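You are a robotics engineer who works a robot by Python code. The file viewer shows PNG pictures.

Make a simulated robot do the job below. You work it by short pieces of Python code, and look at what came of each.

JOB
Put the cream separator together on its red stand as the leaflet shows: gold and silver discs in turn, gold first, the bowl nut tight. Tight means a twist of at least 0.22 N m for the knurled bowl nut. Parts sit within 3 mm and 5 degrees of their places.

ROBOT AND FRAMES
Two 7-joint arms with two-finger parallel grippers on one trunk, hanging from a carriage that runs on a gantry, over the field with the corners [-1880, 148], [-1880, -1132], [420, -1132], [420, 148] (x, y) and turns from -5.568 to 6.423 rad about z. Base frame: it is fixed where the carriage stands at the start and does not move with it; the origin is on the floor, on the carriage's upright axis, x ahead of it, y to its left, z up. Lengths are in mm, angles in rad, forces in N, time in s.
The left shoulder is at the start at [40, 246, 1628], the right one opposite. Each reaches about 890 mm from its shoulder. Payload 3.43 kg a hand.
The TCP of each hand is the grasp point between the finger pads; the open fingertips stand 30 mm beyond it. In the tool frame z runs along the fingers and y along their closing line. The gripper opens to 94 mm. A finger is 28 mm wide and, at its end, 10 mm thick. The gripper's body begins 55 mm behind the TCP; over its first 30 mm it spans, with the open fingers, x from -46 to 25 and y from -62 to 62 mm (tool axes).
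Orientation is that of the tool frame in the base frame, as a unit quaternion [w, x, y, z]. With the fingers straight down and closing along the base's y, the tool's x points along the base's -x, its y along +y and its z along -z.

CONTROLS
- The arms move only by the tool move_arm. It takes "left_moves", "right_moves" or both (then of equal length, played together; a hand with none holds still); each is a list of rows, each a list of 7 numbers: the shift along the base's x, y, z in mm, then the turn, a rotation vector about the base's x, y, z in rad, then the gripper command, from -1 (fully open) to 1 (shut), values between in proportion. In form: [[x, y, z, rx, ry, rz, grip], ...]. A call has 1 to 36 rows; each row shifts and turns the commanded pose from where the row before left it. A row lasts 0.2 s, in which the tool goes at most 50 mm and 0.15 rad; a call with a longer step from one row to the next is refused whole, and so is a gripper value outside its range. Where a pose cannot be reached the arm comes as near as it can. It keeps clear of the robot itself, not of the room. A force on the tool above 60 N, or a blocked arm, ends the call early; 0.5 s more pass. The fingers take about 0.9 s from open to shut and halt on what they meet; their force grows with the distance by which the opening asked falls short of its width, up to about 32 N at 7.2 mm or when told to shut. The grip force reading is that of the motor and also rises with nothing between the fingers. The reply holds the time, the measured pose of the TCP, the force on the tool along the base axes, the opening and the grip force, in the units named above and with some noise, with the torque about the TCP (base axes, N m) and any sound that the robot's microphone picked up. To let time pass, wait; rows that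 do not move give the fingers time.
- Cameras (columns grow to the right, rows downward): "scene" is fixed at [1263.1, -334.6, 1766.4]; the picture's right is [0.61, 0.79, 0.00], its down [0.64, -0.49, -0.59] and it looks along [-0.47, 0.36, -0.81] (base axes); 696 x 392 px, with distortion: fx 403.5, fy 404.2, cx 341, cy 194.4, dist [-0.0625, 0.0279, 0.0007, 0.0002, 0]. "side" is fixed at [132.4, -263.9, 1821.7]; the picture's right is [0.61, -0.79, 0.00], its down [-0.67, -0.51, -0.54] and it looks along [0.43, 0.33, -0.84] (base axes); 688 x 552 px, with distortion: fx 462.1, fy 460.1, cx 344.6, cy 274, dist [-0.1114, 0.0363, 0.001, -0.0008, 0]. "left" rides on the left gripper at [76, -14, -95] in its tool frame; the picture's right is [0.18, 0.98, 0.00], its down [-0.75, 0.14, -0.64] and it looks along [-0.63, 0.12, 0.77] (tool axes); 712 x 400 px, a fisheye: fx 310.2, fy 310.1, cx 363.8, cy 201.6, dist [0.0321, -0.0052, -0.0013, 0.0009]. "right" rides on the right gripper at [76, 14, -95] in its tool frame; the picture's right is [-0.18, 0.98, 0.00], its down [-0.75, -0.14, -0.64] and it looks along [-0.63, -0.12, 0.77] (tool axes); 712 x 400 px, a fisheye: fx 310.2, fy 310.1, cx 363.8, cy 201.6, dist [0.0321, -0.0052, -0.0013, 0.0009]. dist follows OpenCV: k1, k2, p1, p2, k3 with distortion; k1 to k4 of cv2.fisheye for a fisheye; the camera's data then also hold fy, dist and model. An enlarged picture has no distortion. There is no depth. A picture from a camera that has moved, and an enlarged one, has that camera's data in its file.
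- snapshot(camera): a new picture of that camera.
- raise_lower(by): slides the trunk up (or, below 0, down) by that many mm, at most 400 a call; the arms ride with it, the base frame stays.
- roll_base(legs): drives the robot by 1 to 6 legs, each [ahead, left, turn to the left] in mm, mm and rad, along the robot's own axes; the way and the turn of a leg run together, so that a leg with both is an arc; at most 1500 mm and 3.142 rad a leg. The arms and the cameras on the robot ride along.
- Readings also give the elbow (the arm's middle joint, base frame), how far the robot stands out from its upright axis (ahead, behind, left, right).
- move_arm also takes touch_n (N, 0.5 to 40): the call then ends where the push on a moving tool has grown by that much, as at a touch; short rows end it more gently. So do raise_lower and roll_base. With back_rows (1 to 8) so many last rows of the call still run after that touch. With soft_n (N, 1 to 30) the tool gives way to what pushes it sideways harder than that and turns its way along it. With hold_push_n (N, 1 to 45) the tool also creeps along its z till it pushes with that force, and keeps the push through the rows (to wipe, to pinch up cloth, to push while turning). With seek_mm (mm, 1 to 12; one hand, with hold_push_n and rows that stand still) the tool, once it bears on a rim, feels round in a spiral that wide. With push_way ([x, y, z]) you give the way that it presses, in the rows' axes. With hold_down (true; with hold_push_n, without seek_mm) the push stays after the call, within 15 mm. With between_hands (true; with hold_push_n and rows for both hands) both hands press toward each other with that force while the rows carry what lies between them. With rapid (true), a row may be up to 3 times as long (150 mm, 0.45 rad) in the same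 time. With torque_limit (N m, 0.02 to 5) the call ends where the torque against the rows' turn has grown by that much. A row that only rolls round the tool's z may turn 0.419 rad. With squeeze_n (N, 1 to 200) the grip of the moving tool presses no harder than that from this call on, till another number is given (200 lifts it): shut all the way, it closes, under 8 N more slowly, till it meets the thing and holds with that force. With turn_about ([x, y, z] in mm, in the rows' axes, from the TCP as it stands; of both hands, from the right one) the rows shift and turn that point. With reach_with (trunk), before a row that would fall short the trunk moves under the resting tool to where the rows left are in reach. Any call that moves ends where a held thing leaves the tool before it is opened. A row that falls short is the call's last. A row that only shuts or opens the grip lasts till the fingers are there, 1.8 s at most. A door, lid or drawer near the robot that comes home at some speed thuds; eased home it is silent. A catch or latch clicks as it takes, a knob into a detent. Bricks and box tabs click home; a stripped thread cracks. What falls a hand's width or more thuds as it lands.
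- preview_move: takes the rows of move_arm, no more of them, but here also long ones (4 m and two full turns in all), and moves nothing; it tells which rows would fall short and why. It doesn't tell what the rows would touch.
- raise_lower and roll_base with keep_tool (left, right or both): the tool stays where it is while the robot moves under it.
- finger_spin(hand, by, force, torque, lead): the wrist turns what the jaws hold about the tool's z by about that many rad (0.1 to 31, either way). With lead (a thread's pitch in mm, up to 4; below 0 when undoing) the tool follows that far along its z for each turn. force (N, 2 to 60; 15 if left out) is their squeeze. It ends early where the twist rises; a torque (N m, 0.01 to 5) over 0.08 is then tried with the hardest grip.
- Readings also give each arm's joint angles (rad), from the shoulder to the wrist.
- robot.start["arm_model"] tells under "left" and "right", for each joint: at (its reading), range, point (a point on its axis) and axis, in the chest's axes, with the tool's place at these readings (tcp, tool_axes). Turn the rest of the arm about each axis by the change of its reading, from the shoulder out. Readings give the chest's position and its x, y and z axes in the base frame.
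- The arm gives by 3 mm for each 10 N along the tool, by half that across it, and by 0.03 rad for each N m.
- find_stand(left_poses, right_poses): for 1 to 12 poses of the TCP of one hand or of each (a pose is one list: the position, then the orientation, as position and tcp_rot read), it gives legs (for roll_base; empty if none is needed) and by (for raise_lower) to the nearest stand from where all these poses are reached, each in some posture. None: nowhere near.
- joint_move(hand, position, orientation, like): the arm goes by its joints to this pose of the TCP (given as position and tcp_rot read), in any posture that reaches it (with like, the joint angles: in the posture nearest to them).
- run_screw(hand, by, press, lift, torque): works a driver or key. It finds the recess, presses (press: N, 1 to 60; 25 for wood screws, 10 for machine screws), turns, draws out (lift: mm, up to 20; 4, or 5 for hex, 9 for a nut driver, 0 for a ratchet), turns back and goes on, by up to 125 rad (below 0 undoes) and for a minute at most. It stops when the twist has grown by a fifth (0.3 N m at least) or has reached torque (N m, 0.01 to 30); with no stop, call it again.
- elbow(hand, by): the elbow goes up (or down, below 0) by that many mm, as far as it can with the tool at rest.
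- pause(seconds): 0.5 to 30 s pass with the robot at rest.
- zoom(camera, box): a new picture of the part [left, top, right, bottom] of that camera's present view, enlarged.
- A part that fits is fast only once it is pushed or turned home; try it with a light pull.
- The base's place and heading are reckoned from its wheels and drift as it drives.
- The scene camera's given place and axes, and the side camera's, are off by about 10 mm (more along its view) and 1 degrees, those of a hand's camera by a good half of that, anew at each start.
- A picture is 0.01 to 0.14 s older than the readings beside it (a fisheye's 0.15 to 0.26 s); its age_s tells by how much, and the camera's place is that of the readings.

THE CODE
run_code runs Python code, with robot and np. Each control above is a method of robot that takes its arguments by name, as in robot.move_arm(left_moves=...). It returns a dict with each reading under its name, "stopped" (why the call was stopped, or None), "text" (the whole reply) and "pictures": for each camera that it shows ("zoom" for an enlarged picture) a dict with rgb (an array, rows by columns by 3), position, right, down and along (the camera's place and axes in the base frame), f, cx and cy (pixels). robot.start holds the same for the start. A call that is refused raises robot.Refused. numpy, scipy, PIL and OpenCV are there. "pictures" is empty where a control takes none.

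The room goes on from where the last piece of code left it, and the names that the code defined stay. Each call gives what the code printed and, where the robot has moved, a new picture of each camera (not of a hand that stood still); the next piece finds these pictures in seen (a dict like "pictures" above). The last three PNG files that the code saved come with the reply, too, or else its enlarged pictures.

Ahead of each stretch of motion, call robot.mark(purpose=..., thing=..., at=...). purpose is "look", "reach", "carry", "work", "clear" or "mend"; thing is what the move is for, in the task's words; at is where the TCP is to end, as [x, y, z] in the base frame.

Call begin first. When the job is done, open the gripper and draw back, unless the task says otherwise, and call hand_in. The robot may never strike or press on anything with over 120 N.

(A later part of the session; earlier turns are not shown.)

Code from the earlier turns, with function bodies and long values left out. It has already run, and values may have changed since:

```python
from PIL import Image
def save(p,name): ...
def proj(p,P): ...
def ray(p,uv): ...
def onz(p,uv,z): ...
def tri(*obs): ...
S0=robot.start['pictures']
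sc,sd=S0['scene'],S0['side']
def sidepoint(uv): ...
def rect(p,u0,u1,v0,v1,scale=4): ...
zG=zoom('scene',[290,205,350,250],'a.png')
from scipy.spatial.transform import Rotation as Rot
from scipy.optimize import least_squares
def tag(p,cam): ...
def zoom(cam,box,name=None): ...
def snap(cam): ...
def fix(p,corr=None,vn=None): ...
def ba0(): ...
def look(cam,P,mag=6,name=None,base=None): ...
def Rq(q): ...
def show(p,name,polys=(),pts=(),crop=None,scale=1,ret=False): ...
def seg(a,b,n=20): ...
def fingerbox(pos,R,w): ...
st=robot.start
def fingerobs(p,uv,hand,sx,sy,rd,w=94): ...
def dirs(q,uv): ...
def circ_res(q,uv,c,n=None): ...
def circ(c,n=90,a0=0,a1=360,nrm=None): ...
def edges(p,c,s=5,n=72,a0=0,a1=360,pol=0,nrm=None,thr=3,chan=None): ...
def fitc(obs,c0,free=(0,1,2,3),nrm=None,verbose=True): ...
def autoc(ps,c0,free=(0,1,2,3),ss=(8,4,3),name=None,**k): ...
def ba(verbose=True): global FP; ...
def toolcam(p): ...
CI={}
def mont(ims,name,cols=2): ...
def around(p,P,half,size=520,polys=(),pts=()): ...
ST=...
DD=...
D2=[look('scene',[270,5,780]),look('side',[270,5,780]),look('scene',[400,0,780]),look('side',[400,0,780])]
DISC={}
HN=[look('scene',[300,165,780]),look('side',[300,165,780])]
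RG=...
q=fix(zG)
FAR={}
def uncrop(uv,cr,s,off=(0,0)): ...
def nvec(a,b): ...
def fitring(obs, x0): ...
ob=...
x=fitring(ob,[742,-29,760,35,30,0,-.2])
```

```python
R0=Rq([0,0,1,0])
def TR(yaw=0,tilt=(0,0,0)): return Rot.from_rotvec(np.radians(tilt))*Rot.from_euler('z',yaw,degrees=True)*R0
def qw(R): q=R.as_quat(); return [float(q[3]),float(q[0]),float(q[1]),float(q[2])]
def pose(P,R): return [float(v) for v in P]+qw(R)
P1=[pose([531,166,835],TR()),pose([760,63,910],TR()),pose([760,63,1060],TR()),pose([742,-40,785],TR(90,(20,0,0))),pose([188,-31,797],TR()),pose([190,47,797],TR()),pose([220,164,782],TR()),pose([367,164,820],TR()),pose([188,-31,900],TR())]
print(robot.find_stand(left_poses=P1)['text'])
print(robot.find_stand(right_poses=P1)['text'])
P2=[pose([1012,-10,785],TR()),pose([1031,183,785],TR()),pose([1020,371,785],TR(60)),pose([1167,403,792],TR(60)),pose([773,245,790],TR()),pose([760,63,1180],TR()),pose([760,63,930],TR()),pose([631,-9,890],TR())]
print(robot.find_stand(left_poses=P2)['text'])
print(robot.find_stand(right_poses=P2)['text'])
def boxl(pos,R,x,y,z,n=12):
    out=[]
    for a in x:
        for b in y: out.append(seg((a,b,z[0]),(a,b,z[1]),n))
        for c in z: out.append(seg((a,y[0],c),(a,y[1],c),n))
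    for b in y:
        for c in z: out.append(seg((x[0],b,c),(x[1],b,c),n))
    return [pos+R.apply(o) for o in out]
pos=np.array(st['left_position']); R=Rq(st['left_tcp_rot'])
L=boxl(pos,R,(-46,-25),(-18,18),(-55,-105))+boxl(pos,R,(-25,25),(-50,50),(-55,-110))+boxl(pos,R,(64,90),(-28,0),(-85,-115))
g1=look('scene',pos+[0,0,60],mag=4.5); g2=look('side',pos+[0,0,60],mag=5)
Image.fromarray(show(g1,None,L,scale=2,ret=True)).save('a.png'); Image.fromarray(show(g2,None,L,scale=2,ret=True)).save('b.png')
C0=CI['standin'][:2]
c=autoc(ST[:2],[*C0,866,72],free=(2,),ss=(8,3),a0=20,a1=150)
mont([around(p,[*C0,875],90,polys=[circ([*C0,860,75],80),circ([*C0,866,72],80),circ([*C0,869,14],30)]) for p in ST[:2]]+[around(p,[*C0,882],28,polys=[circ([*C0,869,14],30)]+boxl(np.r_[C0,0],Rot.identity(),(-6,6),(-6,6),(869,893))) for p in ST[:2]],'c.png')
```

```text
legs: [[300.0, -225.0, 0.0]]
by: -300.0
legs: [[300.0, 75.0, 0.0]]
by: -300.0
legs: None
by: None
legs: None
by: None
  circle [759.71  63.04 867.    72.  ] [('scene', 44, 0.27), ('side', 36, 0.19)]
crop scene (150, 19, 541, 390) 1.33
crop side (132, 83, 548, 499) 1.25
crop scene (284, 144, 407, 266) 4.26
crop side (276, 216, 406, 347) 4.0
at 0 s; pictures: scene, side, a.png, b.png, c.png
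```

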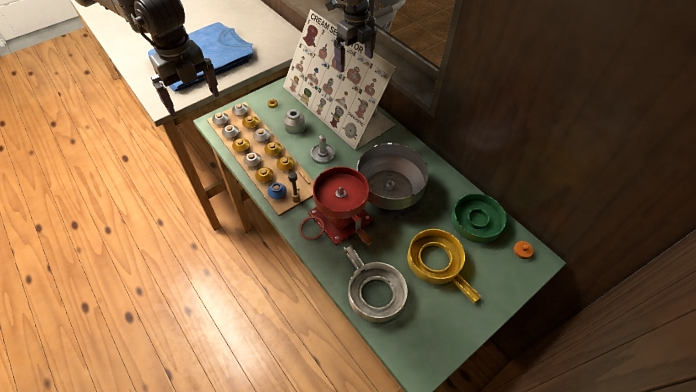

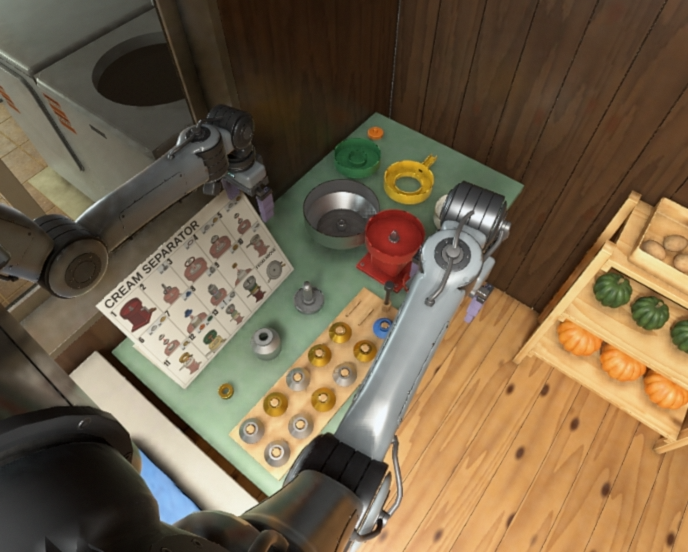

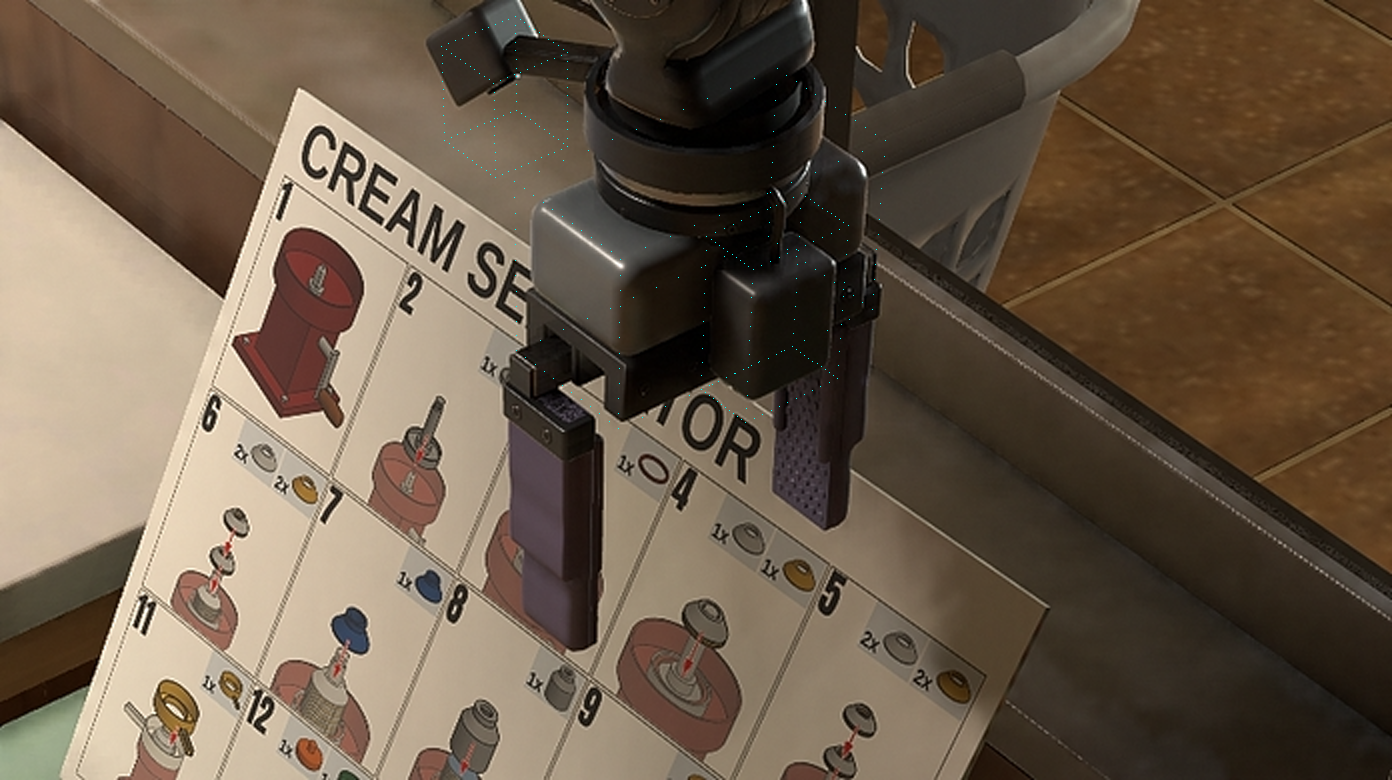

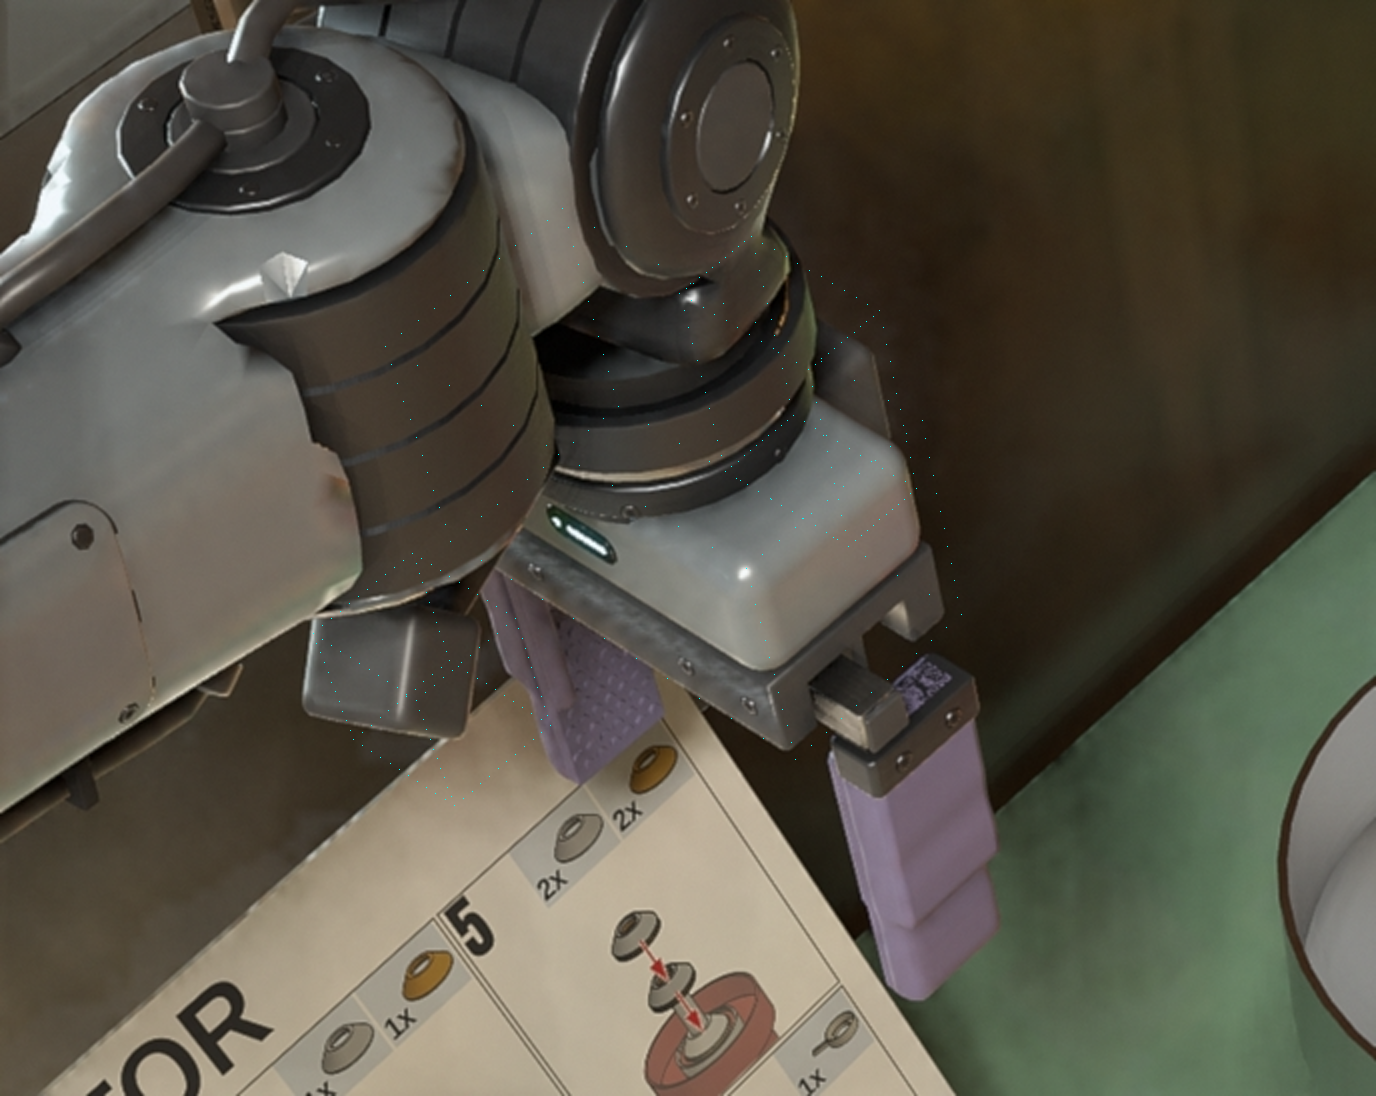

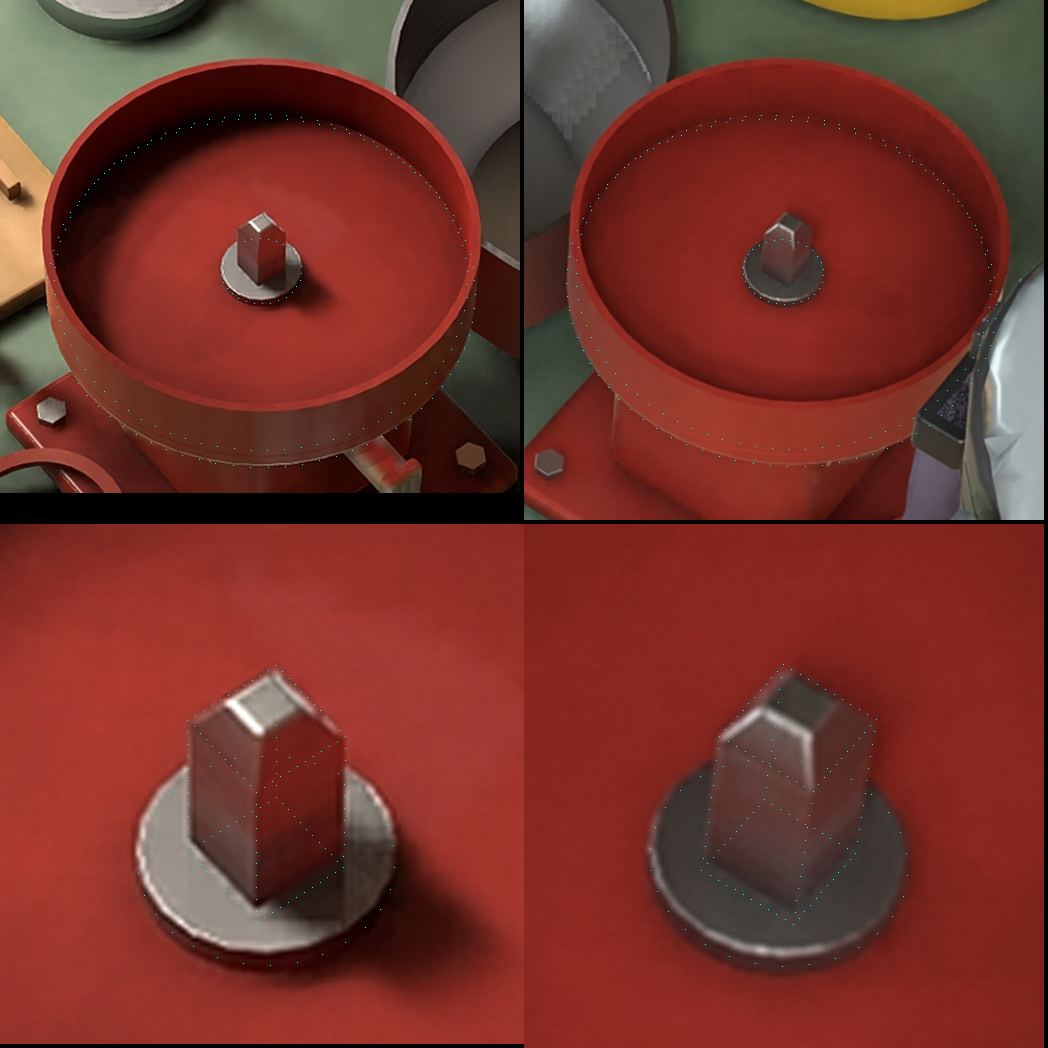

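```python
AM=robot.start['arm_model']
def fk(h,q,pts=False):
    m=AM[h]; R=np.eye(3); t=np.zeros(3); J=[]
    for i in range(7):
        a=R@np.array(m['axis'][i]); p=R@np.array(m['point'][i])+t; J.append((p,a))
        Ri=Rot.from_rotvec(a/np.linalg.norm(a)*(q[i]-m['at'][i])).as_matrix(); R=Ri@R; t=Ri@(t-p)+p
    P=R@np.array(m['tcp'])+t; Rt=R@np.array(m['tool_axes']).T
    return (P,Rt,J) if pts else (P,Rt)
def ik(h,P,R,base,q0=None,it=150):
    Rb=Rot.from_euler('z',base[2],degrees=True); Pc=Rb.inv().apply(np.array(P,float)-[base[0],base[1],base[3]]); Rc=(Rb.inv()*R).as_matrix()
    m=AM[h]; lo,hi=np.array(m['range']).T; q=np.array(m['at'] if q0 is None else q0,float); qn=np.array(m['at'])
    for k in range(it):
        p,Rt,J=fk(h,q,True); e=np.r_[(Pc-p)/300,Rot.from_matrix(Rc@Rt.T).as_rotvec()]
        Jm=np.array([np.r_[np.cross(a,p-o)/300,a] for o,a in J]).T; Ji=Jm.T@np.linalg.inv(Jm@Jm.T+1e-3*np.eye(6))
        g=(qn-q)*[0,1,1,0,1,0,0]*.1*(k<it-30); dq=Ji@e+(np.eye(7)-Ji@Jm)@g; dq*=min(1,.2/max(np.abs(dq).max(),1e-9)); q=np.clip(q+dq,lo+.02,hi-.02)
    p,Rt,J=fk(h,q,True)
    return q,np.linalg.norm(Pc-p),Rb.apply(J[3][0])+[base[0],base[1],base[3]],np.minimum(q-lo,hi-q).min()
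def trystand(h,base,PS):
    print(h,base)
    for P in PS:
        q,e,el,mg=ik(h,P[:3],Rq(P[3:]),base); print('  ',np.round(P[:3]),q,'err %.1f margin %.2f'%(e,mg),np.round(el))
trystand('left',(250,-230,0,1380),P1)
trystand('left',(290,-330,15,1350),P1)
trystand('left',(420,100,-25,1350),P2)
trystand('left',(420,148,-35,1330),P2)
```

```text
left (250, -230, 0, 1380)
   [531. 166. 835.] [-0.29 -0.14  0.47  1.91  0.22 -1.59 -0.71] err 0.0 margin 0.26 [ 222.  -18. 1049.]
   [760.  63. 910.] [ 0.24  0.04  0.07  1.53  0.09 -1.77 -0.16] err 0.0 margin 0.24 [ 402.   30. 1059.]
   [ 760.   63. 1060.] [ 0.38  0.05  0.08  1.78  0.03 -1.99 -0.12] err 33.5 margin 0.02 [ 444.   35. 1077.]
   [742. -40. 785.] [ 0.35  0.13 -0.61  1.12  0.06 -1.52  2.04] err 0.0 margin 0.49 [ 429.   43. 1070.]
   [188. -31. 797.] [-1.13  0.51 -0.59  2.07  0.52 -0.82  0.29] err 8.4 margin 0.02 [  26.  166. 1227.]
   [190.  47. 797.] [-1.13 -0.38  0.42  2.09 -0.39 -0.8  -0.25] err 65.5 margin 0.02 [  13.  -98. 1219.]
   [220. 164. 782.] [-1.13  0.08  0.49  1.94 -0.66 -0.73  0.34] err 10.3 margin 0.02 [  -3.   59. 1212.]
   [367. 164. 820.] [-0.35 -0.38  0.85  2.1   0.59 -1.43 -1.55] err 89.9 margin 0.02 [ 200.  -88. 1069.]
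   [188. -31. 900.] [-1.13  0.73 -0.93  2.38  1.07 -0.89  0.05] err 0.0 margin 0.02 [  55.  224. 1249.]
left (290, -330, 15, 1350)
   [531. 166. 835.] [-0.09 -0.01  0.42  1.78  0.21 -1.7  -0.89] err 0.0 margin 0.31 [ 261.  -73. 1010.]
   [760.  63. 910.] [ 0.39  0.02 -0.    1.41  0.07 -1.8  -0.33] err 0.0 margin 0.21 [ 415.  -36. 1048.]
   [ 760.   63. 1060.] [ 0.54  0.02  0.01  1.64  0.02 -1.99 -0.3 ] err 35.2 margin 0.02 [ 456.  -23. 1075.]
   [742. -40. 785.] [ 0.37  0.14 -0.66  1.19  0.03 -1.53  1.85] err 0.0 margin 0.48 [ 400.  -18. 1044.]
   [188. -31. 797.] [-1.13 -0.36  0.56  2.18 -0.65 -0.93 -0.27] err 10.0 margin 0.02 [  20. -255. 1189.]
   [190.  47. 797.] [ 0.22 -0.38  1.73  2.14  1.07 -1.43 -2.98] err 122.5 margin 0.02 [ 354. -159. 1031.]
   [220. 164. 782.] [-0.04 -0.38  1.39  1.91  0.43 -1.5  -2.09] err 9.5 margin 0.02 [ 282. -178. 1024.]
   [367. 164. 820.] [-0.28 -0.25  0.75  1.99  0.36 -1.62 -1.41] err 0.0 margin 0.16 [ 213. -159. 1023.]
   [188. -31. 900.] [-0.78 -0.38  0.55  2.49  1.45 -1.56 -2.71] err 100.5 margin 0.02 [  93. -243. 1104.]
left (420, 100, -25, 1350)
   [1012.  -10.  785.] [ 0.54 -0.11 -0.14  0.82  0.1  -1.37  0.51] err 0.0 margin 0.29 [ 724.  185. 1078.]
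   [1031.  183.  785.] [ 0.3   0.04  0.16  1.19  0.11 -1.49  0.16] err 0.0 margin 0.44 [ 685.  269. 1035.]
   [1020.  371.  785.] [ 0.2   0.11  0.55  1.29  0.15 -1.51  0.77] err 0.0 margin 0.49 [ 666.  316. 1027.]
   [1167.  403.  792.] [ 0.91  0.5   0.35  0.05  0.   -1.05  0.88] err 14.6 margin 0.02 [ 858.  356. 1193.]
   [773. 245. 790.] [-0.5  -0.07  0.11  2.    0.11 -1.5   0.2 ] err 0.0 margin 0.33 [ 430.  345. 1038.]
   [ 760.   63. 1180.] [ 0.57 -0.22 -0.39  2.49  0.03 -1.99  0.88] err 222.3 margin 0.02 [ 707.  142. 1090.]
   [760.  63. 930.] [-0.19  0.03 -0.39  2.15 -0.12 -1.96  0.93] err 0.0 margin 0.04 [ 528.  319. 1012.]
   [631.  -9. 890.] [-0.19  0.08 -0.78  2.03 -0.29 -1.85  1.49] err 0.0 margin 0.15 [ 524.  328. 1012.]
left (420, 148, -35, 1330)
   [1012.  -10.  785.] [ 0.47 -0.04 -0.06  1.    0.09 -1.47  0.6 ] err 0.0 margin 0.36 [ 732.  210. 1042.]
   [1031.  183.  785.] [ 0.2   0.05  0.27  1.37  0.13 -1.58  0.21] err 0.0 margin 0.43 [ 688.  294. 1005.]
   [1020.  371.  785.] [ 0.08  0.07  0.67  1.49  0.22 -1.6   0.77] err 0.0 margin 0.41 [662. 333. 997.]
   [1167.  403.  792.] [ 0.52  0.4   0.64  0.74  0.12 -1.39  0.8 ] err 0.0 margin 0.62 [ 822.  351. 1079.]
   [773. 245. 790.] [-0.58 -0.09  0.12  2.1   0.12 -1.52  0.34] err 0.0 margin 0.32 [ 449.  397. 1031.]
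   [ 760.   63. 1180.] [ 0.72 -0.23 -0.32  2.49  0.05 -1.99  1.01] err 255.5 margin 0.02 [ 741.  120. 1104.]
   [760.  63. 930.] [-0.17  0.02 -0.35  2.19 -0.09 -1.99  1.04] err 6.7 margin 0.02 [568. 342. 991.]
   [631.  -9. 890.] [-0.16  0.02 -0.73  2.04 -0.26 -1.91  1.58] err 0.0 margin 0.09 [562. 334. 991.]
at 0 s; pictures: none, as the robot has not moved
```

```python
m=AM['left']; lo,hi=np.array(m['range']).T
rng=np.random.default_rng(0); GR=np.full((80,80,60),-1.,np.float32); G0=np.array([-700,-500,-1100.])
def chain(Q,n):
    N=len(Q); R=np.tile(np.eye(3),(N,1,1)); t=np.zeros((N,3))
    for i in range(n):
        a=np.array(m['axis'][i]); a=a/np.linalg.norm(a); p=np.array(m['point'][i])
        Ri=Rot.from_rotvec(np.outer(Q[:,i]-m['at'][i],a)).as_matrix(); ti=p-Ri@p
        t=t+np.einsum('nij,nj->ni',R,ti); R=R@Ri
    return R,t
for rep in range(8):
    N=400000; Q=np.zeros((N,7)); Q[:,0]=rng.uniform(-1.15,1.5,N); Q[:,1]=rng.uniform(-.4,1.0,N); Q[:,2]=rng.uniform(-1.3,1.3,N); Q[:,3]=rng.uniform(.3,2.5,N)
    R,t=chain(Q,4); d=np.einsum('nji,j->ni',R,[0,0,-1.])
    a5=np.array(m['axis'][4]); a6=np.array(m['axis'][5]); f=np.cross(a5,a6)
    th=np.arctan(-(d@a6)/(d@f+1e-12)); Q[:,4]=m['at'][4]+th
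    dd=Rot.from_rotvec(np.outer(-th,a5)).apply(d); z0=np.array([0,0,-1.]); Q[:,5]=m['at'][5]+np.arctan2(np.cross(z0,dd)@a6,dd@z0)
    R,t=chain(Q,6); P=np.einsum('nij,j->ni',R,m['tcp'])+t
    mg=np.minimum(Q-lo,hi-Q)[:,:6]; mg[:,3]=np.minimum(mg[:,3],Q[:,3]-.3); mg[:,1]+=.15; mg=mg.min(1)
    I=np.round((P-G0)/20).astype(int); ok=(mg>0)&np.all((I>=0)&(I<GR.shape),1)
    np.maximum.at(GR,tuple(I[ok].T),mg[ok])
def marg(h,base,P):
    c,s=np.cos(np.radians(base[2])),np.sin(np.radians(base[2])); d=np.array(P,float)-[base[0],base[1],base[3]]
    L=np.stack([c*d[:,0]+s*d[:,1],(-s*d[:,0]+c*d[:,1])*(1 if h=='left' else -1),d[:,2]],1)
    I=np.clip(np.round((L-G0)/20).astype(int),0,np.array(GR.shape)-1); return GR[tuple(I.T)]
import itertools
A1=[[531,166,835],[760,63,905],[760,63,1060],[742,-100,775],[188,-31,797],[190,47,797],[220,164,782],[367,164,820],[188,-31,860],[400,0,950],[580,-41,800]]
A2=[[1012,-10,785],[1031,183,785],[1020,371,785],[1160,395,792],[773,245,790],[760,63,1100],[760,63,930]]
for nm,A in(('1',A1),('2',A2)):
  for h in('left','right'):
    out=[]
    for b in itertools.product(range(-60,421,30),range(-692,149,30),range(-75,106,15),range(1300,1630,30)):
        out.append((marg(h,b,A).min(),b))
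    out.sort(key=lambda o:-o[0]); print(nm,h,[(round(float(a),2),b) for a,b in out[:10]])
    print('   heading 0',[(round(float(a),2),b) for a,b in out if b[2]==0][:5])
```

```text
1 left [(0.35, (360, -152, -30, 1570)), (0.34, (360, -122, -30, 1570)), (0.34, (420, -152, -15, 1570)), (0.33, (420, -212, -15, 1570)), (0.33, (420, -182, -15, 1570)), (0.32, (270, 28, -60, 1570)), (0.32, (300, -92, -45, 1570)), (0.32, (360, -212, -30, 1570)), (0.32, (390, -152, -15, 1570)), (0.32, (330, -92, -30, 1570))]
   heading 0 [(0.31, (420, -182, 0, 1570)), (0.3, (420, -242, 0, 1570)), (0.3, (420, -302, 0, 1570)), (0.3, (420, -272, 0, 1600)), (0.29, (420, -272, 0, 1570))]
1 right [(0.33, (240, -2, 90, 1600)), (0.33, (120, -182, 60, 1510)), (0.32, (240, 58, 75, 1600)), (0.32, (270, 88, 60, 1570)), (0.31, (330, 148, 30, 1570)), (0.31, (270, -2, 75, 1570)), (0.31, (270, 148, 60, 1570)), (0.31, (240, 118, 60, 1600)), (0.31, (300, 118, 60, 1570)), (0.31, (330, 148, 45, 1570))]
   heading 0 [(0.28, (360, 148, 0, 1570)), (0.28, (390, 148, 0, 1570)), (0.27, (360, 118, 0, 1570)), (0.27, (300, 118, 0, 1540)), (0.26, (420, 148, 0, 1570))]
2 left [(-1.0, (-60, -692, -75, 1300)), (-1.0, (-60, -692, -75, 1330)), (-1.0, (-60, -692, -75, 1360)), (-1.0, (-60, -692, -75, 1390)), (-1.0, (-60, -692, -75, 1420)), (-1.0, (-60, -692, -75, 1450)), (-1.0, (-60, -692, -75, 1480)), (-1.0, (-60, -692, -75, 1510)), (-1.0, (-60, -692, -75, 1540)), (-1.0, (-60, -692, -75, 1570))]
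   heading 0 [(-1.0, (-60, -692, 0, 1300)), (-1.0, (-60, -692, 0, 1330)), (-1.0, (-60, -692, 0, 1360)), (-1.0, (-60, -692, 0, 1390)), (-1.0, (-60, -692, 0, 1420))]
2 right [(-1.0, (-60, -692, -75, 1300)), (-1.0, (-60, -692, -75, 1330)), (-1.0, (-60, -692, -75, 1360)), (-1.0, (-60, -692, -75, 1390)), (-1.0, (-60, -692, -75, 1420)), (-1.0, (-60, -692, -75, 1450)), (-1.0, (-60, -692, -75, 1480)), (-1.0, (-60, -692, -75, 1510)), (-1.0, (-60, -692, -75, 1540)), (-1.0, (-60, -692, -75, 1570))]
   heading 0 [(-1.0, (-60, -692, 0, 1300)), (-1.0, (-60, -692, 0, 1330)), (-1.0, (-60, -692, 0, 1360)), (-1.0, (-60, -692, 0, 1390)), (-1.0, (-60, -692, 0, 1420))]
at 0 s; pictures: none, as the robot has not moved
```

```python
for b in [(420,-182,0,1570),(420,-182,0,1530),(390,-182,0,1530),(360,-182,0,1530),(390,-200,0,1550),(390,-150,-15,1540)]:
    print(b,marg('left',b,A1))
trystand('left',(400,-190,0,1540),P1)
for b in [(420,-182,0),(420,0,0),(420,100,0),(420,100,-15),(420,148,-30),(420,148,-45),(420,60,-30)]:
    print(b)
    for z in(1300,1380,1460,1540,1620): print('  ',z,marg('left',(*b,z),A2+[[760,63,1180],[631,-9,890]]))
```

```text
(420, -182, 0, 1570) [1.07 0.82 0.31 0.34 0.47 0.54 0.57 0.7  0.39 0.58 0.96]
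(420, -182, 0, 1530) [0.93 0.66 0.19 0.64 0.46 0.44 0.53 0.71 0.31 0.45 1.07]
(390, -182, 0, 1530) [0.94 0.66 0.17 0.51 0.51 0.51 0.54 0.76 0.32 0.44 1.07]
(360, -182, 0, 1530) [0.99 0.65 0.18 0.43 0.52 0.53 0.62 0.84 0.42 0.43 1.01]
(390, -200, 0, 1550) [1.05 0.72 0.29 0.44 0.55 0.55 0.58 0.85 0.4  0.48 1.09]
(390, -150, -15, 1540) [0.88 0.71 0.26 0.76 0.49 0.49 0.47 0.65 0.34 0.51 1.09]
left (400, -190, 0, 1540)
   [531. 166. 835.] [-0.62  0.    0.35  1.58 -0.36 -0.96  0.01] err 0.0 margin 0.41 [ 267.   68. 1247.]
   [760.  63. 910.] [-0.17 -0.02  0.02  1.55  0.09 -1.37 -0.11] err 0.0 margin 0.38 [ 412.   50. 1201.]
   [ 760.   63. 1060.] [-0.21  0.02 -0.    2.    0.07 -1.79 -0.06] err 0.0 margin 0.22 [ 401.   61. 1202.]
   [742. -40. 785.] [ 0.18 -0.26 -0.27  0.57  0.77 -0.77  1.33] err 0.0 margin 0.14 [ 528.  -39. 1225.]
   [188. -31. 797.] [-1.05 -0.17 -0.03  1.19  0.11 -0.14 -0.15] err 0.0 margin 0.10 [ 166.   -3. 1347.]
   [190.  47. 797.] [-1.06 -0.02  0.01  1.24  0.01 -0.17 -0.02] err 0.0 margin 0.09 [ 159.   48. 1348.]
   [220. 164. 782.] [-0.98  0.2   0.06  1.16 -0.16 -0.18  0.16] err 0.0 margin 0.17 [ 181.  124. 1329.]
   [367. 164. 820.] [-0.95  0.2   0.13  1.53 -0.27 -0.57  0.24] err 0.0 margin 0.20 [ 189.  129. 1322.]
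   [188. -31. 900.] [-1.13  0.37 -0.77  1.61  0.61 -0.43  0.38] err 6.9 margin 0.02 [ 156.  157. 1382.]
(420, -182, 0)
   1300 [ 0.56  0.34 -1.   -1.    0.28 -1.   -1.   -1.    0.12]
   1380 [ 0.27 -1.   -1.   -1.    0.5  -1.    0.19 -1.    0.33]
   1460 [-1.   -1.   -1.   -1.    0.78 -1.    0.38 -1.    0.58]
   1540 [-1.   -1.   -1.   -1.    0.61  0.13  0.66 -1.    0.87]
   1620 [-1.   -1.   -1.   -1.   -1.    0.35  0.85  0.13  1.05]
(420, 0, 0)
   1300 [ 0.22  0.52  0.53 -1.    0.3  -1.   -1.   -1.    0.06]
   1380 [-1.   -1.    0.14 -1.    0.52 -1.    0.17 -1.    0.3 ]
   1460 [-1.   -1.   -1.   -1.    0.77 -1.    0.4  -1.    0.54]
   1540 [-1.   -1.   -1.   -1.    0.77  0.11  0.66 -1.    0.77]
   1620 [-1.   -1.   -1.   -1.    0.1   0.31  0.77  0.11  0.7 ]
(420, 100, 0)
   1300 [-1.    0.34  0.52 -1.    0.27 -1.   -1.   -1.    0.07]
   1380 [-1.   -1.    0.28 -1.    0.52 -1.    0.19 -1.    0.28]
   1460 [-1.   -1.   -1.   -1.    0.76 -1.    0.38 -1.    0.51]
   1540 [-1.   -1.   -1.   -1.    0.7   0.12  0.57 -1.    0.56]
   1620 [-1.   -1.   -1.   -1.   -1.    0.34  0.54  0.12  0.39]
(420, 100, -15)
   1300 [ 0.31  0.45  0.4  -1.    0.32 -1.   -1.   -1.    0.05]
   1380 [-1.    0.58  0.67 -1.    0.56 -1.    0.17 -1.    0.29]
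   1460 [-1.   -1.    0.32 -1.    0.81 -1.    0.4  -1.    0.51]
   1540 [-1.   -1.   -1.   -1.    0.94  0.11  0.66 -1.    0.64]
   1620 [-1.   -1.   -1.   -1.    0.49  0.31  0.77  0.11  0.54]
(420, 148, -30)
   1300 [ 0.55  0.46  0.37  0.53  0.37 -1.   -1.   -1.    0.05]
   1380 [ 0.24  0.65  0.62  0.2   0.6  -1.    0.17 -1.    0.27]
   1460 [-1.    0.39  0.63 -1.    0.81 -1.    0.4  -1.    0.51]
   1540 [-1.   -1.   -1.   -1.    0.96  0.11  0.63 -1.    0.67]
   1620 [-1.   -1.   -1.   -1.    0.6   0.32  0.78  0.11  0.55]
(420, 148, -45)
   1300 [ 0.48  0.33  0.34  0.42  0.25 -1.   -1.   -1.    0.07]
   1380 [ 0.64  0.65  0.61  0.58  0.54 -1.    0.21 -1.    0.3 ]
   1460 [ 0.28  0.7   0.74 -1.    0.82 -1.    0.4  -1.    0.53]
   1540 [-1.    0.11  0.32 -1.    1.08  0.16  0.68 -1.    0.82]
   1620 [-1.   -1.   -1.   -1.    0.73  0.37  0.9   0.16  0.77]
(420, 60, -30)
   1300 [ 0.39  0.36  0.34  0.46  0.34 -1.   -1.   -1.    0.09]
   1380 [ 0.62  0.66  0.68 -1.    0.54 -1.    0.21 -1.    0.3 ]
   1460 [ 0.22  0.57  0.65 -1.    0.85 -1.    0.4  -1.    0.56]
   1540 [-1.   -1.   -1.   -1.    0.99  0.16  0.68 -1.    0.83]
   1620 [-1.   -1.   -1.   -1.    0.63  0.37  0.9   0.16  0.79]
at 0 s; pictures: none, as the robot has not moved
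```

```python
P1b=[pose([760,63,1055],TR()),pose([742,-38,783],TR(90,(18,0,0))),pose([188,-31,797],TR()),pose([190,47,850],TR()),pose([220,164,840],TR()),pose([260,20,900],TR())]
for b in [(360,-250,0,1530),(330,-250,0,1510),(340,-280,0,1520),(350,-220,-10,1530)]: trystand('left',b,P1b)
```

```text
left (360, -250, 0, 1530)
   [ 760.   63. 1055.] [-0.07  0.02  0.14  1.88  0.12 -1.81 -0.25] err 0.0 margin 0.20 [ 407.    7. 1190.]
   [742. -38. 783.] [ 0.18 -0.09 -0.34  0.71  0.56 -0.94  1.47] err 0.0 margin 0.32 [ 489.  -43. 1204.]
   [188. -31. 797.] [-1.08 -0.06 -0.01  1.36  0.04 -0.28 -0.06] err 0.0 margin 0.07 [ 117.  -25. 1342.]
   [190.  47. 850.] [-1.13 -0.01  0.18  1.6  -0.17 -0.37 -0.01] err 68.3 margin 0.02 [ 106.   -3. 1358.]
   [220. 164. 840.] [-1.13  0.33  0.17  1.48 -0.3  -0.31  0.32] err 13.6 margin 0.02 [ 124.  109. 1366.]
   [260.  20. 900.] [-1.13 -0.28  0.31  1.9  -0.26 -0.63 -0.21] err 73.4 margin 0.02 [ 116.  -89. 1364.]
left (330, -250, 0, 1510)
   [ 760.   63. 1055.] [ 0.02  0.03  0.13  1.83  0.11 -1.86 -0.23] err 0.0 margin 0.15 [ 409.   12. 1172.]
   [742. -38. 783.] [ 0.23 -0.05 -0.4   0.74  0.5  -1.04  1.55] err 0.0 margin 0.35 [ 474.  -33. 1187.]
   [188. -31. 797.] [-1.11 -0.06 -0.02  1.5   0.05 -0.39 -0.07] err 0.0 margin 0.04 [  80.  -25. 1333.]
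   [190.  47. 850.] [-1.13 -0.14  0.3   1.72 -0.27 -0.49 -0.11] err 63.8 margin 0.02 [  78.  -43. 1340.]
   [220. 164. 840.] [-1.13  0.27  0.27  1.6  -0.39 -0.42  0.3 ] err 22.5 margin 0.02 [  89.   95. 1345.]
   [260.  20. 900.] [-1.13 -0.32  0.32  2.   -0.28 -0.73 -0.22] err 66.5 margin 0.02 [  89. -101. 1345.]
left (340, -280, 0, 1520)
   [ 760.   63. 1055.] [ 0.    0.04  0.2   1.82  0.14 -1.83 -0.33] err 0.0 margin 0.17 [ 412.  -15. 1182.]
   [742. -38. 783.] [ 0.2  -0.02 -0.34  0.75  0.48 -1.    1.5 ] err 0.0 margin 0.38 [ 475.  -52. 1194.]
   [188. -31. 797.] [-1.09 -0.    0.01  1.45 -0.01 -0.35 -0.  ] err 0.0 margin 0.06 [  93.  -34. 1337.]
   [190.  47. 850.] [-1.13 -0.04  0.3   1.65 -0.29 -0.43 -0.02] err 53.1 margin 0.02 [  86.  -37. 1349.]
   [220. 164. 840.] [-1.13  0.39  0.21  1.5  -0.36 -0.32  0.4 ] err 12.6 margin 0.02 [ 112.  101. 1360.]
   [260.  20. 900.] [-1.13 -0.29  0.43  1.93 -0.39 -0.7  -0.17] err 35.6 margin 0.02 [  95. -119. 1355.]
left (350, -220, -10, 1530)
   [ 760.   63. 1055.] [-0.18 -0.    0.25  1.98  0.17 -1.81 -0.23] err 0.0 margin 0.20 [ 404.   27. 1191.]
   [742. -38. 783.] [ 0.09  0.02 -0.36  0.86  0.47 -1.06  1.71] err 0.0 margin 0.42 [ 489.   -0. 1195.]
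   [188. -31. 797.] [-1.08 -0.18 -0.04  1.29  0.12 -0.2   0.01] err 0.0 margin 0.07 [ 147.    4. 1345.]
   [190.  47. 850.] [-1.13  0.02 -0.05  1.57  0.05 -0.29  0.19] err 103.6 margin 0.02 [ 144.   70. 1358.]
   [220. 164. 840.] [-1.13  0.12  0.21  1.46 -0.25 -0.26  0.27] err 50.7 margin 0.02 [ 154.  112. 1360.]
   [260.  20. 900.] [-1.13  0.46 -0.52  1.84  0.4  -0.58  0.55] err 43.8 margin 0.02 [ 190.  196. 1373.]
at 0 s; pictures: none, as the robot has not moved
```

```python
GR0=GR.copy(); GR=np.full((80,80,60),-1.,np.float32)
for rep in range(8):
    N=400000; Q=np.zeros((N,7)); Q[:,0]=rng.uniform(-1.15,1.5,N); Q[:,1]=rng.uniform(-.2,.6,N); Q[:,2]=rng.uniform(-.9,.9,N); Q[:,3]=rng.uniform(.3,2.5,N)
    R,t=chain(Q,4); d=np.einsum('nji,j->ni',R,[0,0,-1.])
    th=np.arctan(-(d@a6)/(d@f+1e-12)); Q[:,4]=m['at'][4]+th
    dd=Rot.from_rotvec(np.outer(-th,a5)).apply(d); Q[:,5]=m['at'][5]+np.arctan2(np.cross(z0,dd)@a6,dd@z0)
    R,t=chain(Q,6); P=np.einsum('nij,j->ni',R,m['tcp'])+t
    mg=np.minimum(Q-lo,hi-Q)[:,:6]; mg[:,3]=np.minimum(mg[:,3],Q[:,3]-.3); mg[:,1]+=.15; mg=mg.min(1)
    I=np.round((P-G0)/20).astype(int); ok=(mg>0)&np.all((I>=0)&(I<GR.shape),1)
    np.maximum.at(GR,tuple(I[ok].T),mg[ok])
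A1=[[531,166,835],[760,63,905],[760,63,1030],[742,-90,775],[188,-31,797],[190,47,797],[220,164,782],[220,164,840],[367,164,900],[188,-31,850],[190,47,850],[270,20,900],[400,0,970],[580,-41,800]]
for h in('left','right'):
    out=[]
    for b in itertools.product(range(-60,421,30),range(-692,149,30),range(-75,106,15),range(1300,1630,30)):
        out.append((marg(h,b,A1).min(),b))
    out.sort(key=lambda o:-o[0]); print(h,[(round(float(a),2),b) for a,b in out[:14]])
    for hd in(-30,-15,0,15,30,45,60): print('   heading',hd,[(round(float(a),2),b) for a,b in out if b[2]==hd][:3])
```

```text
left [(0.35, (210, 88, -75, 1570)), (0.33, (390, -452, 30, 1480)), (0.32, (360, -392, 30, 1480)), (0.31, (390, -482, 30, 1480)), (0.31, (390, -422, 15, 1540)), (0.31, (210, 58, -75, 1570)), (0.3, (420, -392, 15, 1540)), (0.3, (240, -62, -60, 1600)), (0.3, (210, 28, -60, 1540)), (0.3, (420, -452, 30, 1480)), (0.3, (420, -482, 30, 1480)), (0.3, (360, -392, 15, 1540)), (0.3, (390, -422, 30, 1480)), (0.29, (210, 148, -75, 1540))]
   heading -30 [(0.25, (330, -122, -30, 1600)), (0.23, (270, -2, -30, 1510)), (0.23, (240, -32, -30, 1510))]
   heading -15 [(0.23, (360, -182, -15, 1600)), (0.22, (330, -62, -15, 1540)), (0.22, (360, -32, -15, 1540))]
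   heading 0 [(0.29, (330, -422, 0, 1540)), (0.25, (300, -482, 0, 1510)), (0.24, (240, -482, 0, 1480))]
   heading 15 [(0.31, (390, -422, 15, 1540)), (0.3, (420, -392, 15, 1540)), (0.3, (360, -392, 15, 1540))]
   heading 30 [(0.33, (390, -452, 30, 1480)), (0.32, (360, -392, 30, 1480)), (0.31, (390, -482, 30, 1480))]
   heading 45 [(0.26, (420, -452, 45, 1450)), (0.26, (420, -362, 45, 1480)), (0.24, (420, -392, 45, 1450))]
   heading 60 [(-1.0, (-60, -692, 60, 1300)), (-1.0, (-60, -692, 60, 1330)), (-1.0, (-60, -692, 60, 1360))]
right [(0.4, (180, -92, 75, 1570)), (0.38, (210, -122, 90, 1570)), (0.38, (210, -32, 75, 1570)), (0.37, (210, -62, 75, 1570)), (0.37, (180, 28, 60, 1570)), (0.37, (180, -152, 90, 1570)), (0.37, (210, -152, 90, 1570)), (0.37, (210, 28, 60, 1570)), (0.36, (60, -122, 60, 1480)), (0.36, (180, -62, 75, 1570)), (0.35, (210, -2, 75, 1570)), (0.35, (240, 88, 45, 1570)), (0.35, (90, -152, 60, 1480)), (0.34, (90, -92, 45, 1480))]
   heading -30 [(0.05, (420, 148, -30, 1510)), (-1.0, (-60, -692, -30, 1300)), (-1.0, (-60, -692, -30, 1330))]
   heading -15 [(0.25, (390, 148, -15, 1540)), (0.24, (420, 118, -15, 1570)), (0.23, (330, 148, -15, 1510))]
   heading 0 [(0.33, (300, 148, 0, 1540)), (0.3, (300, 118, 0, 1540)), (0.29, (330, 148, 0, 1540))]
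   heading 15 [(0.32, (240, 148, 15, 1540)), (0.3, (300, 148, 15, 1570)), (0.3, (180, 88, 15, 1480))]
   heading 30 [(0.33, (120, 28, 30, 1480)), (0.31, (120, 58, 30, 1480)), (0.31, (180, 118, 30, 1540))]
   heading 45 [(0.35, (240, 88, 45, 1570)), (0.34, (90, -92, 45, 1480)), (0.33, (90, -62, 45, 1480))]
   heading 60 [(0.37, (180, 28, 60, 1570)), (0.37, (210, 28, 60, 1570)), (0.36, (60, -122, 60, 1480))]
at 0 s; pictures: none, as the robot has not moved
```

```python
ra=zoom('side',[490,170,688,470],'a.png'); rb=zoom('right',[140,125,370,310],'b.png')
print(tri((fix(sd),(517,360)),(fix(S0['right']),(334,141))))
print(tri((fix(sd),(612,290)),(fix(S0['right']),(303,246))))
print(tri((fix(sd),(636,194)),(fix(S0['right']),(316,290))))
print(onz(fix(sd),(486,287),0), onz(fix(sd),(523,186),750))
trystand('left',(375,-430,30,1480),P1b+[pose([531,166,835],TR()),pose([760,63,905],TR()),pose([578,-41,800],TR()),pose([190,47,797],TR())])
```

```text
(array([1100.04, -404.83,   48.35]), [0.7, 0.7])
(array([1224.73, -514.23,  557.57]), [4.9, 4.9])
(array([1283.54, -426.73,  798.96]), [80.1, 80.1])
[1363.41 -128.46    0.  ] [1260.32 -104.62  750.  ]
left (375, -430, 30, 1480)
   [ 760.   63. 1055.] [ 0.47 -0.   -0.04  1.33  0.06 -1.8  -0.55] err 0.0 margin 0.20 [ 445. -108. 1192.]
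   [742. -38. 783.] [ 0.67 -0.24 -0.28  0.06  0.41 -0.67  1.14] err 0.0 margin 0.02 [ 527. -160. 1242.]
   [188. -31. 797.] [-0.88  0.42  0.24  1.58 -0.56 -0.63  0.01] err 0.0 margin 0.27 [  26. -181. 1262.]
   [190.  47. 850.] [-0.06 -0.33  1.41  1.69 -0.02 -1.35 -1.92] err 0.0 margin 0.07 [ 315. -275. 1150.]
   [220. 164. 840.] [-0.   -0.03  1.23  1.38  0.03 -1.35 -1.78] err 0.0 margin 0.37 [ 284. -175. 1140.]
   [260.  20. 900.] [-0.2  -0.38  1.07  1.94  0.29 -1.44 -1.94] err 45.8 margin 0.02 [ 295. -308. 1159.]
   [531. 166. 835.] [ 0.19  0.08  0.45  1.09  0.05 -1.29 -1.03] err 0.0 margin 0.48 [ 345. -117. 1155.]
   [760.  63. 905.] [ 0.51 -0.03 -0.01  0.85  0.1  -1.36 -0.6 ] err 0.0 margin 0.37 [ 459. -109. 1200.]
   [578. -41. 800.] [-0.09 -0.03 -0.01  1.32  0.1  -1.23 -0.61] err 0.0 margin 0.37 [ 293. -206. 1140.]
   [190.  47. 797.] [-0.75  0.53  0.29  1.43 -0.71 -0.58  0.06] err 0.0 margin 0.40 [  46. -130. 1249.]
at 0 s; pictures: a.png, b.png
```

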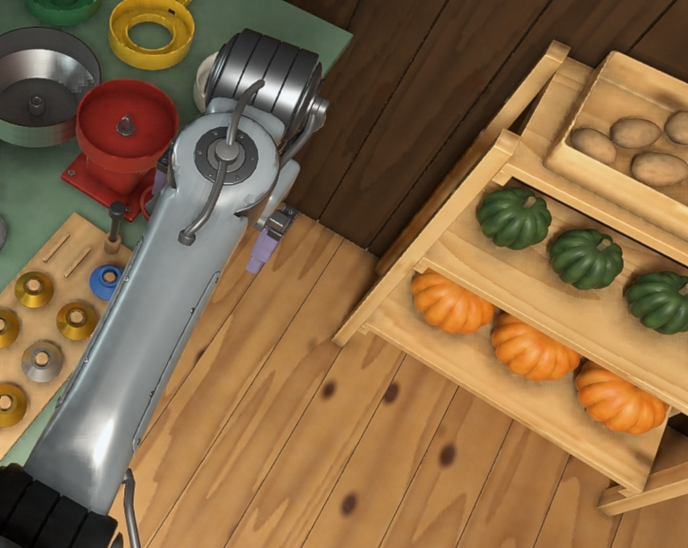

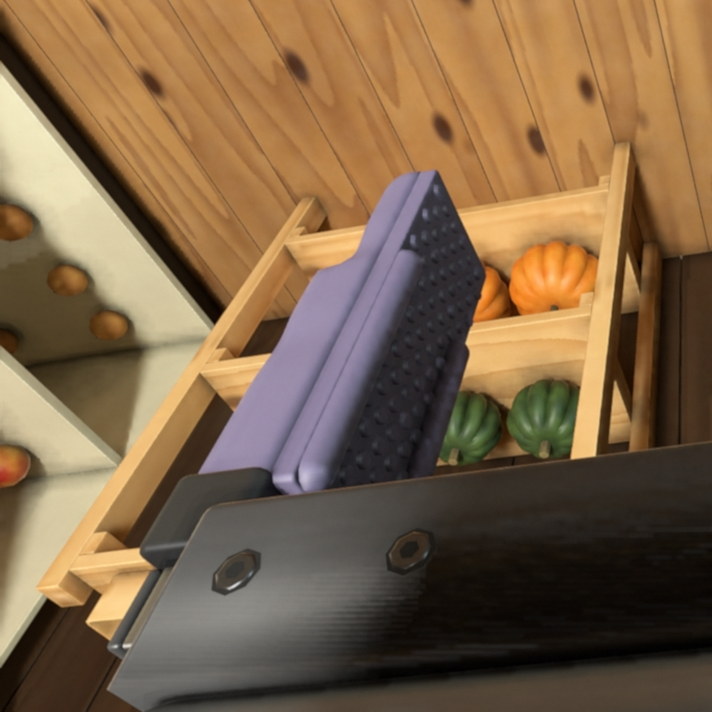

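```python
def trypath(h,base,PS,show_=True):
    q=None; prev=None; worst=9; out=[]
    for P in PS:
        if prev is not None:
            for s in(.25,.5,.75): q,e,el,mg=ik(h,np.array(prev[:3])*(1-s)+np.array(P[:3])*s,Rq(P[3:]),base,q,it=40)
        q,e,el,mg=ik(h,P[:3],Rq(P[3:]),base,q,it=70); prev=P; out.append((e,mg))
        if show_: print('  ',np.round(P[:3]),q,'err %.1f margin %.2f'%(e,mg),np.round(el))
    return out
Y=TR(90)
PP=[pose(p,Y) for p in([531,166,835],[760,63,960],[760,63,905])]+[pose([742,-38,783],TR(90,(18,0,0)))]+[pose(p,Y) for p in([760,63,1010],[550,0,980],[500,-39,797],[500,-39,900],[188,-31,797],[188,-31,860],[400,0,950],[190,47,797],[220,164,782],[367,164,820],[760,63,1055])]
for b in [(200,-290,90,1480),(200,-250,90,1500),(220,-200,90,1530),(200,-220,75,1500),(180,-150,75,1540),(180,-170,60,1480)]:
    o=trypath('right',b,PP,False); print(b,[round(m_,2) if e<1 else -round(e) for e,m_ in o])
trypath('right',(200,-250,90,1500),PP);
```

```text
(200, -290, 90, 1480) [np.float64(0.44), np.float64(0.35), np.float64(0.5), np.float64(0.79), np.float64(0.1), np.float64(0.05), np.float64(0.52), np.float64(0.28), np.float64(0.39), np.float64(0.5), np.float64(0.4), np.float64(0.3), np.float64(0.15), np.float64(0.37), np.float64(0.09)]
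(200, -250, 90, 1500) [np.float64(0.43), np.float64(0.39), np.float64(0.46), np.float64(0.74), np.float64(0.21), np.float64(0.15), np.float64(0.53), np.float64(0.24), np.float64(0.36), np.float64(0.54), np.float64(0.47), np.float64(0.32), np.float64(0.18), np.float64(0.39), np.float64(0.12)]
(220, -200, 90, 1530) [np.float64(0.42), np.float64(0.35), np.float64(0.37), np.float64(0.67), np.float64(0.32), np.float64(0.26), np.float64(0.52), np.float64(0.34), np.float64(0.18), np.float64(0.31), np.float64(0.5), np.float64(0.25), np.float64(0.13), np.float64(0.39), np.float64(0.19)]
(200, -220, 75, 1500) [np.float64(0.4), np.float64(0.4), np.float64(0.48), np.float64(0.75), np.float64(0.26), np.float64(0.36), np.float64(0.41), np.float64(0.41), np.float64(0.32), np.float64(0.49), np.float64(0.46), np.float64(0.23), -28, np.float64(0.31), np.float64(0.14)]
(180, -150, 75, 1540) [np.float64(0.43), np.float64(0.43), np.float64(0.47), np.float64(0.73), np.float64(0.09), np.float64(0.18), np.float64(0.52), np.float64(0.35), np.float64(0.11), np.float64(0.02), np.float64(0.54), np.float64(0.21), np.float64(0.05), np.float64(0.35), np.float64(0.23)]
(180, -170, 60, 1480) [np.float64(0.35), np.float64(0.37), np.float64(0.47), np.float64(0.55), np.float64(0.24), np.float64(0.29), np.float64(0.44), np.float64(0.47), np.float64(0.44), np.float64(0.58), np.float64(0.39), np.float64(0.31), -8, np.float64(0.28), np.float64(0.12)]
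   [531. 166. 835.] [ 0.05  0.03  0.21  1.21 -0.07 -1.26 -0.15] err 0.0 margin 0.43 [ 463. -162. 1164.]
   [760.  63. 960.] [ 0.04  0.06  0.81  1.55  0.18 -1.62 -0.99] err 0.0 margin 0.39 [ 488. -175. 1164.]
   [760.  63. 905.] [ 0.06  0.06  0.85  1.38  0.08 -1.46 -0.93] err 0.0 margin 0.46 [ 490. -168. 1165.]
   [742. -38. 783.] [-0.41  0.47  0.33  1.08 -0.6  -0.35  0.28] err 0.0 margin 0.74 [ 609. -302. 1216.]
   [ 760.   63. 1010.] [-0.22  1.18 -0.06  1.54 -1.26 -0.37  1.45] err 0.0 margin 0.21 [ 758. -208. 1365.]
   [550.   0. 980.] [-0.25  0.96 -0.28  2.01 -1.32 -0.77  1.92] err 0.0 margin 0.15 [ 720. -230. 1299.]
   [500. -39. 797.] [-0.48  0.13  0.07  1.54 -0.3  -1.05  0.25] err 0.0 margin 0.53 [ 492. -337. 1188.]
   [500. -39. 900.] [-0.58 -0.16  0.26  1.94 -0.06 -1.34 -0.24] err 0.0 margin 0.24 [ 401. -369. 1203.]
   [188. -31. 797.] [-0.18 -0.04 -0.81  1.24  0.37 -1.12  0.46] err 0.0 margin 0.36 [ 410. -250. 1164.]
   [188. -31. 860.] [-0.13  0.13 -0.95  1.53  0.11 -1.34  0.85] err 0.0 margin 0.54 [ 466. -234. 1161.]
   [400.   0. 950.] [-0.52  0.1  -0.18  2.04 -0.05 -1.51  0.25] err 0.0 margin 0.47 [ 476. -351. 1192.]
   [190.  47. 797.] [-0.01 -0.09 -0.72  1.1   0.18 -1.14  0.55] err 0.0 margin 0.32 [ 397. -191. 1164.]
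   [220. 164. 782.] [ 0.31 -0.22 -0.45  0.62  0.11 -0.99  0.4 ] err 0.0 margin 0.18 [ 358.  -84. 1196.]
   [367. 164. 820.] [ 0.07 -0.02 -0.21  1.15  0.   -1.22  0.2 ] err 0.0 margin 0.39 [ 434. -157. 1164.]
   [ 760.   63. 1055.] [ 0.01  0.12  0.75  1.78  0.27 -1.88 -1.01] err 0.0 margin 0.12 [ 509. -183. 1167.]
at 0 s; pictures: none, as the robot has not moved
```

```python
PP2=[pose(p,Y) for p in([531,166,835],[760,63,905],[760,63,1010],[550,0,980],[188,-31,797],[190,47,797],[220,164,782],[367,164,820],[760,63,1055])]
for b in [(200,-250,90,1490),(180,-240,85,1480),(170,-230,80,1480),(180,-250,80,1460)]:
    o=trypath('right',b,PP2,False); print(b,[round(float(m_),2) if e<1 else -round(e) for e,m_ in o])
def legs_for(start,goals):
    L=[]; x,y,h=start
    for gx,gy,gh in goals:
        th=np.radians(gh-h); d=Rot.from_euler('z',-h,degrees=True).apply([gx-x,gy-y,0])[:2]
        V=np.eye(2) if abs(th)<1e-6 else np.array([[np.sin(th),-(1-np.cos(th))],[1-np.cos(th),np.sin(th)]])/th
        a=np.linalg.solve(V,d); L.append([float(a[0]),float(a[1]),float(th)]); x,y,h=gx,gy,gh
    return L
def sweep(start,L,pts):
    x,y,h=start; h=np.radians(h)
    for a,l,t in L:
        for i in range(40):
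            hm=h+t/80; x+=(a*np.cos(hm)-l*np.sin(hm))/40; y+=(a*np.sin(hm)+l*np.cos(hm))/40; h+=t/40
            if i%8==7: print(np.round([x,y,np.degrees(h)]),[np.round([x+p[0]*np.cos(h)-p[1]*np.sin(h),y+p[0]*np.sin(h)+p[1]*np.cos(h)]) for p in pts])
LG=legs_for((0,0,0),[(50,-200,30),(185,-245,85)]); print(LG); sweep((0,0,0),LG,[(522,297),(519,-171)])
lf=zoom('scene',[275,0,405,155]); ls=zoom('side',[90,180,300,395])
print('leaflet TL',tri((fix(lf),(275,22)),(fix(ls),(95,321))),'BR',tri((fix(lf),(385,377)),(fix(ls),(597,229))),'TR',tri((fix(lf),(488,170)),(fix(S0['left']),(521,201))))
```

```text
(200, -250, 90, 1490) [0.43, 0.46, 0.22, 0.24, 0.41, 0.33, 0.2, 0.39, 0.1]
(180, -240, 85, 1480) [0.43, 0.5, 0.21, 0.29, 0.46, 0.36, 0.2, 0.38, 0.08]
(170, -230, 80, 1480) [0.42, 0.51, 0.22, 0.3, 0.46, 0.35, 0.17, 0.37, 0.1]
(180, -250, 80, 1460) [0.42, 0.46, 0.17, 0.24, 0.47, 0.34, 0.15, 0.36, 0.05]
[[-3.5074467269871956, -208.49969272132813, 0.5235987755982988], [35.94719581134149, -143.4821441612786, 0.9599310885968813]]
[  1. -42.   6.] [array([490., 308.]), array([ 536., -157.])]
[  7. -83.  12.] [array([456., 316.]), array([ 551., -142.])]
[  17. -123.   18.] [array([422., 320.]), array([ 564., -126.])]
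[  32. -163.   24.] [array([388., 321.]), array([ 575., -108.])]
[  50. -200.   30.] [array([354., 318.]), array([585., -89.])]
[  72. -219.   41.] [array([272., 347.]), array([576.,  -8.])]
[  98. -234.   52.] [array([186., 361.]), array([552.,  70.])]
[ 126. -243.   63.] [array([ 99., 357.]), array([514., 142.])]
[ 156. -247.   74.] [array([ 14., 337.]), array([463., 205.])]
[ 185. -245.   85.] [array([-65., 301.]), array([401., 257.])]
leaflet TL (array([ 157.08,  396.89, 1016.55]), [2.1, 2.1]) BR (array([580.59, 262.26, 752.38]), [0.4, 0.4]) TR (array([ 564.36,  427.22, 1001.66]), [0.3, 0.3])
at 0 s; pictures: 075_zoom.png, 076_zoom.png
```

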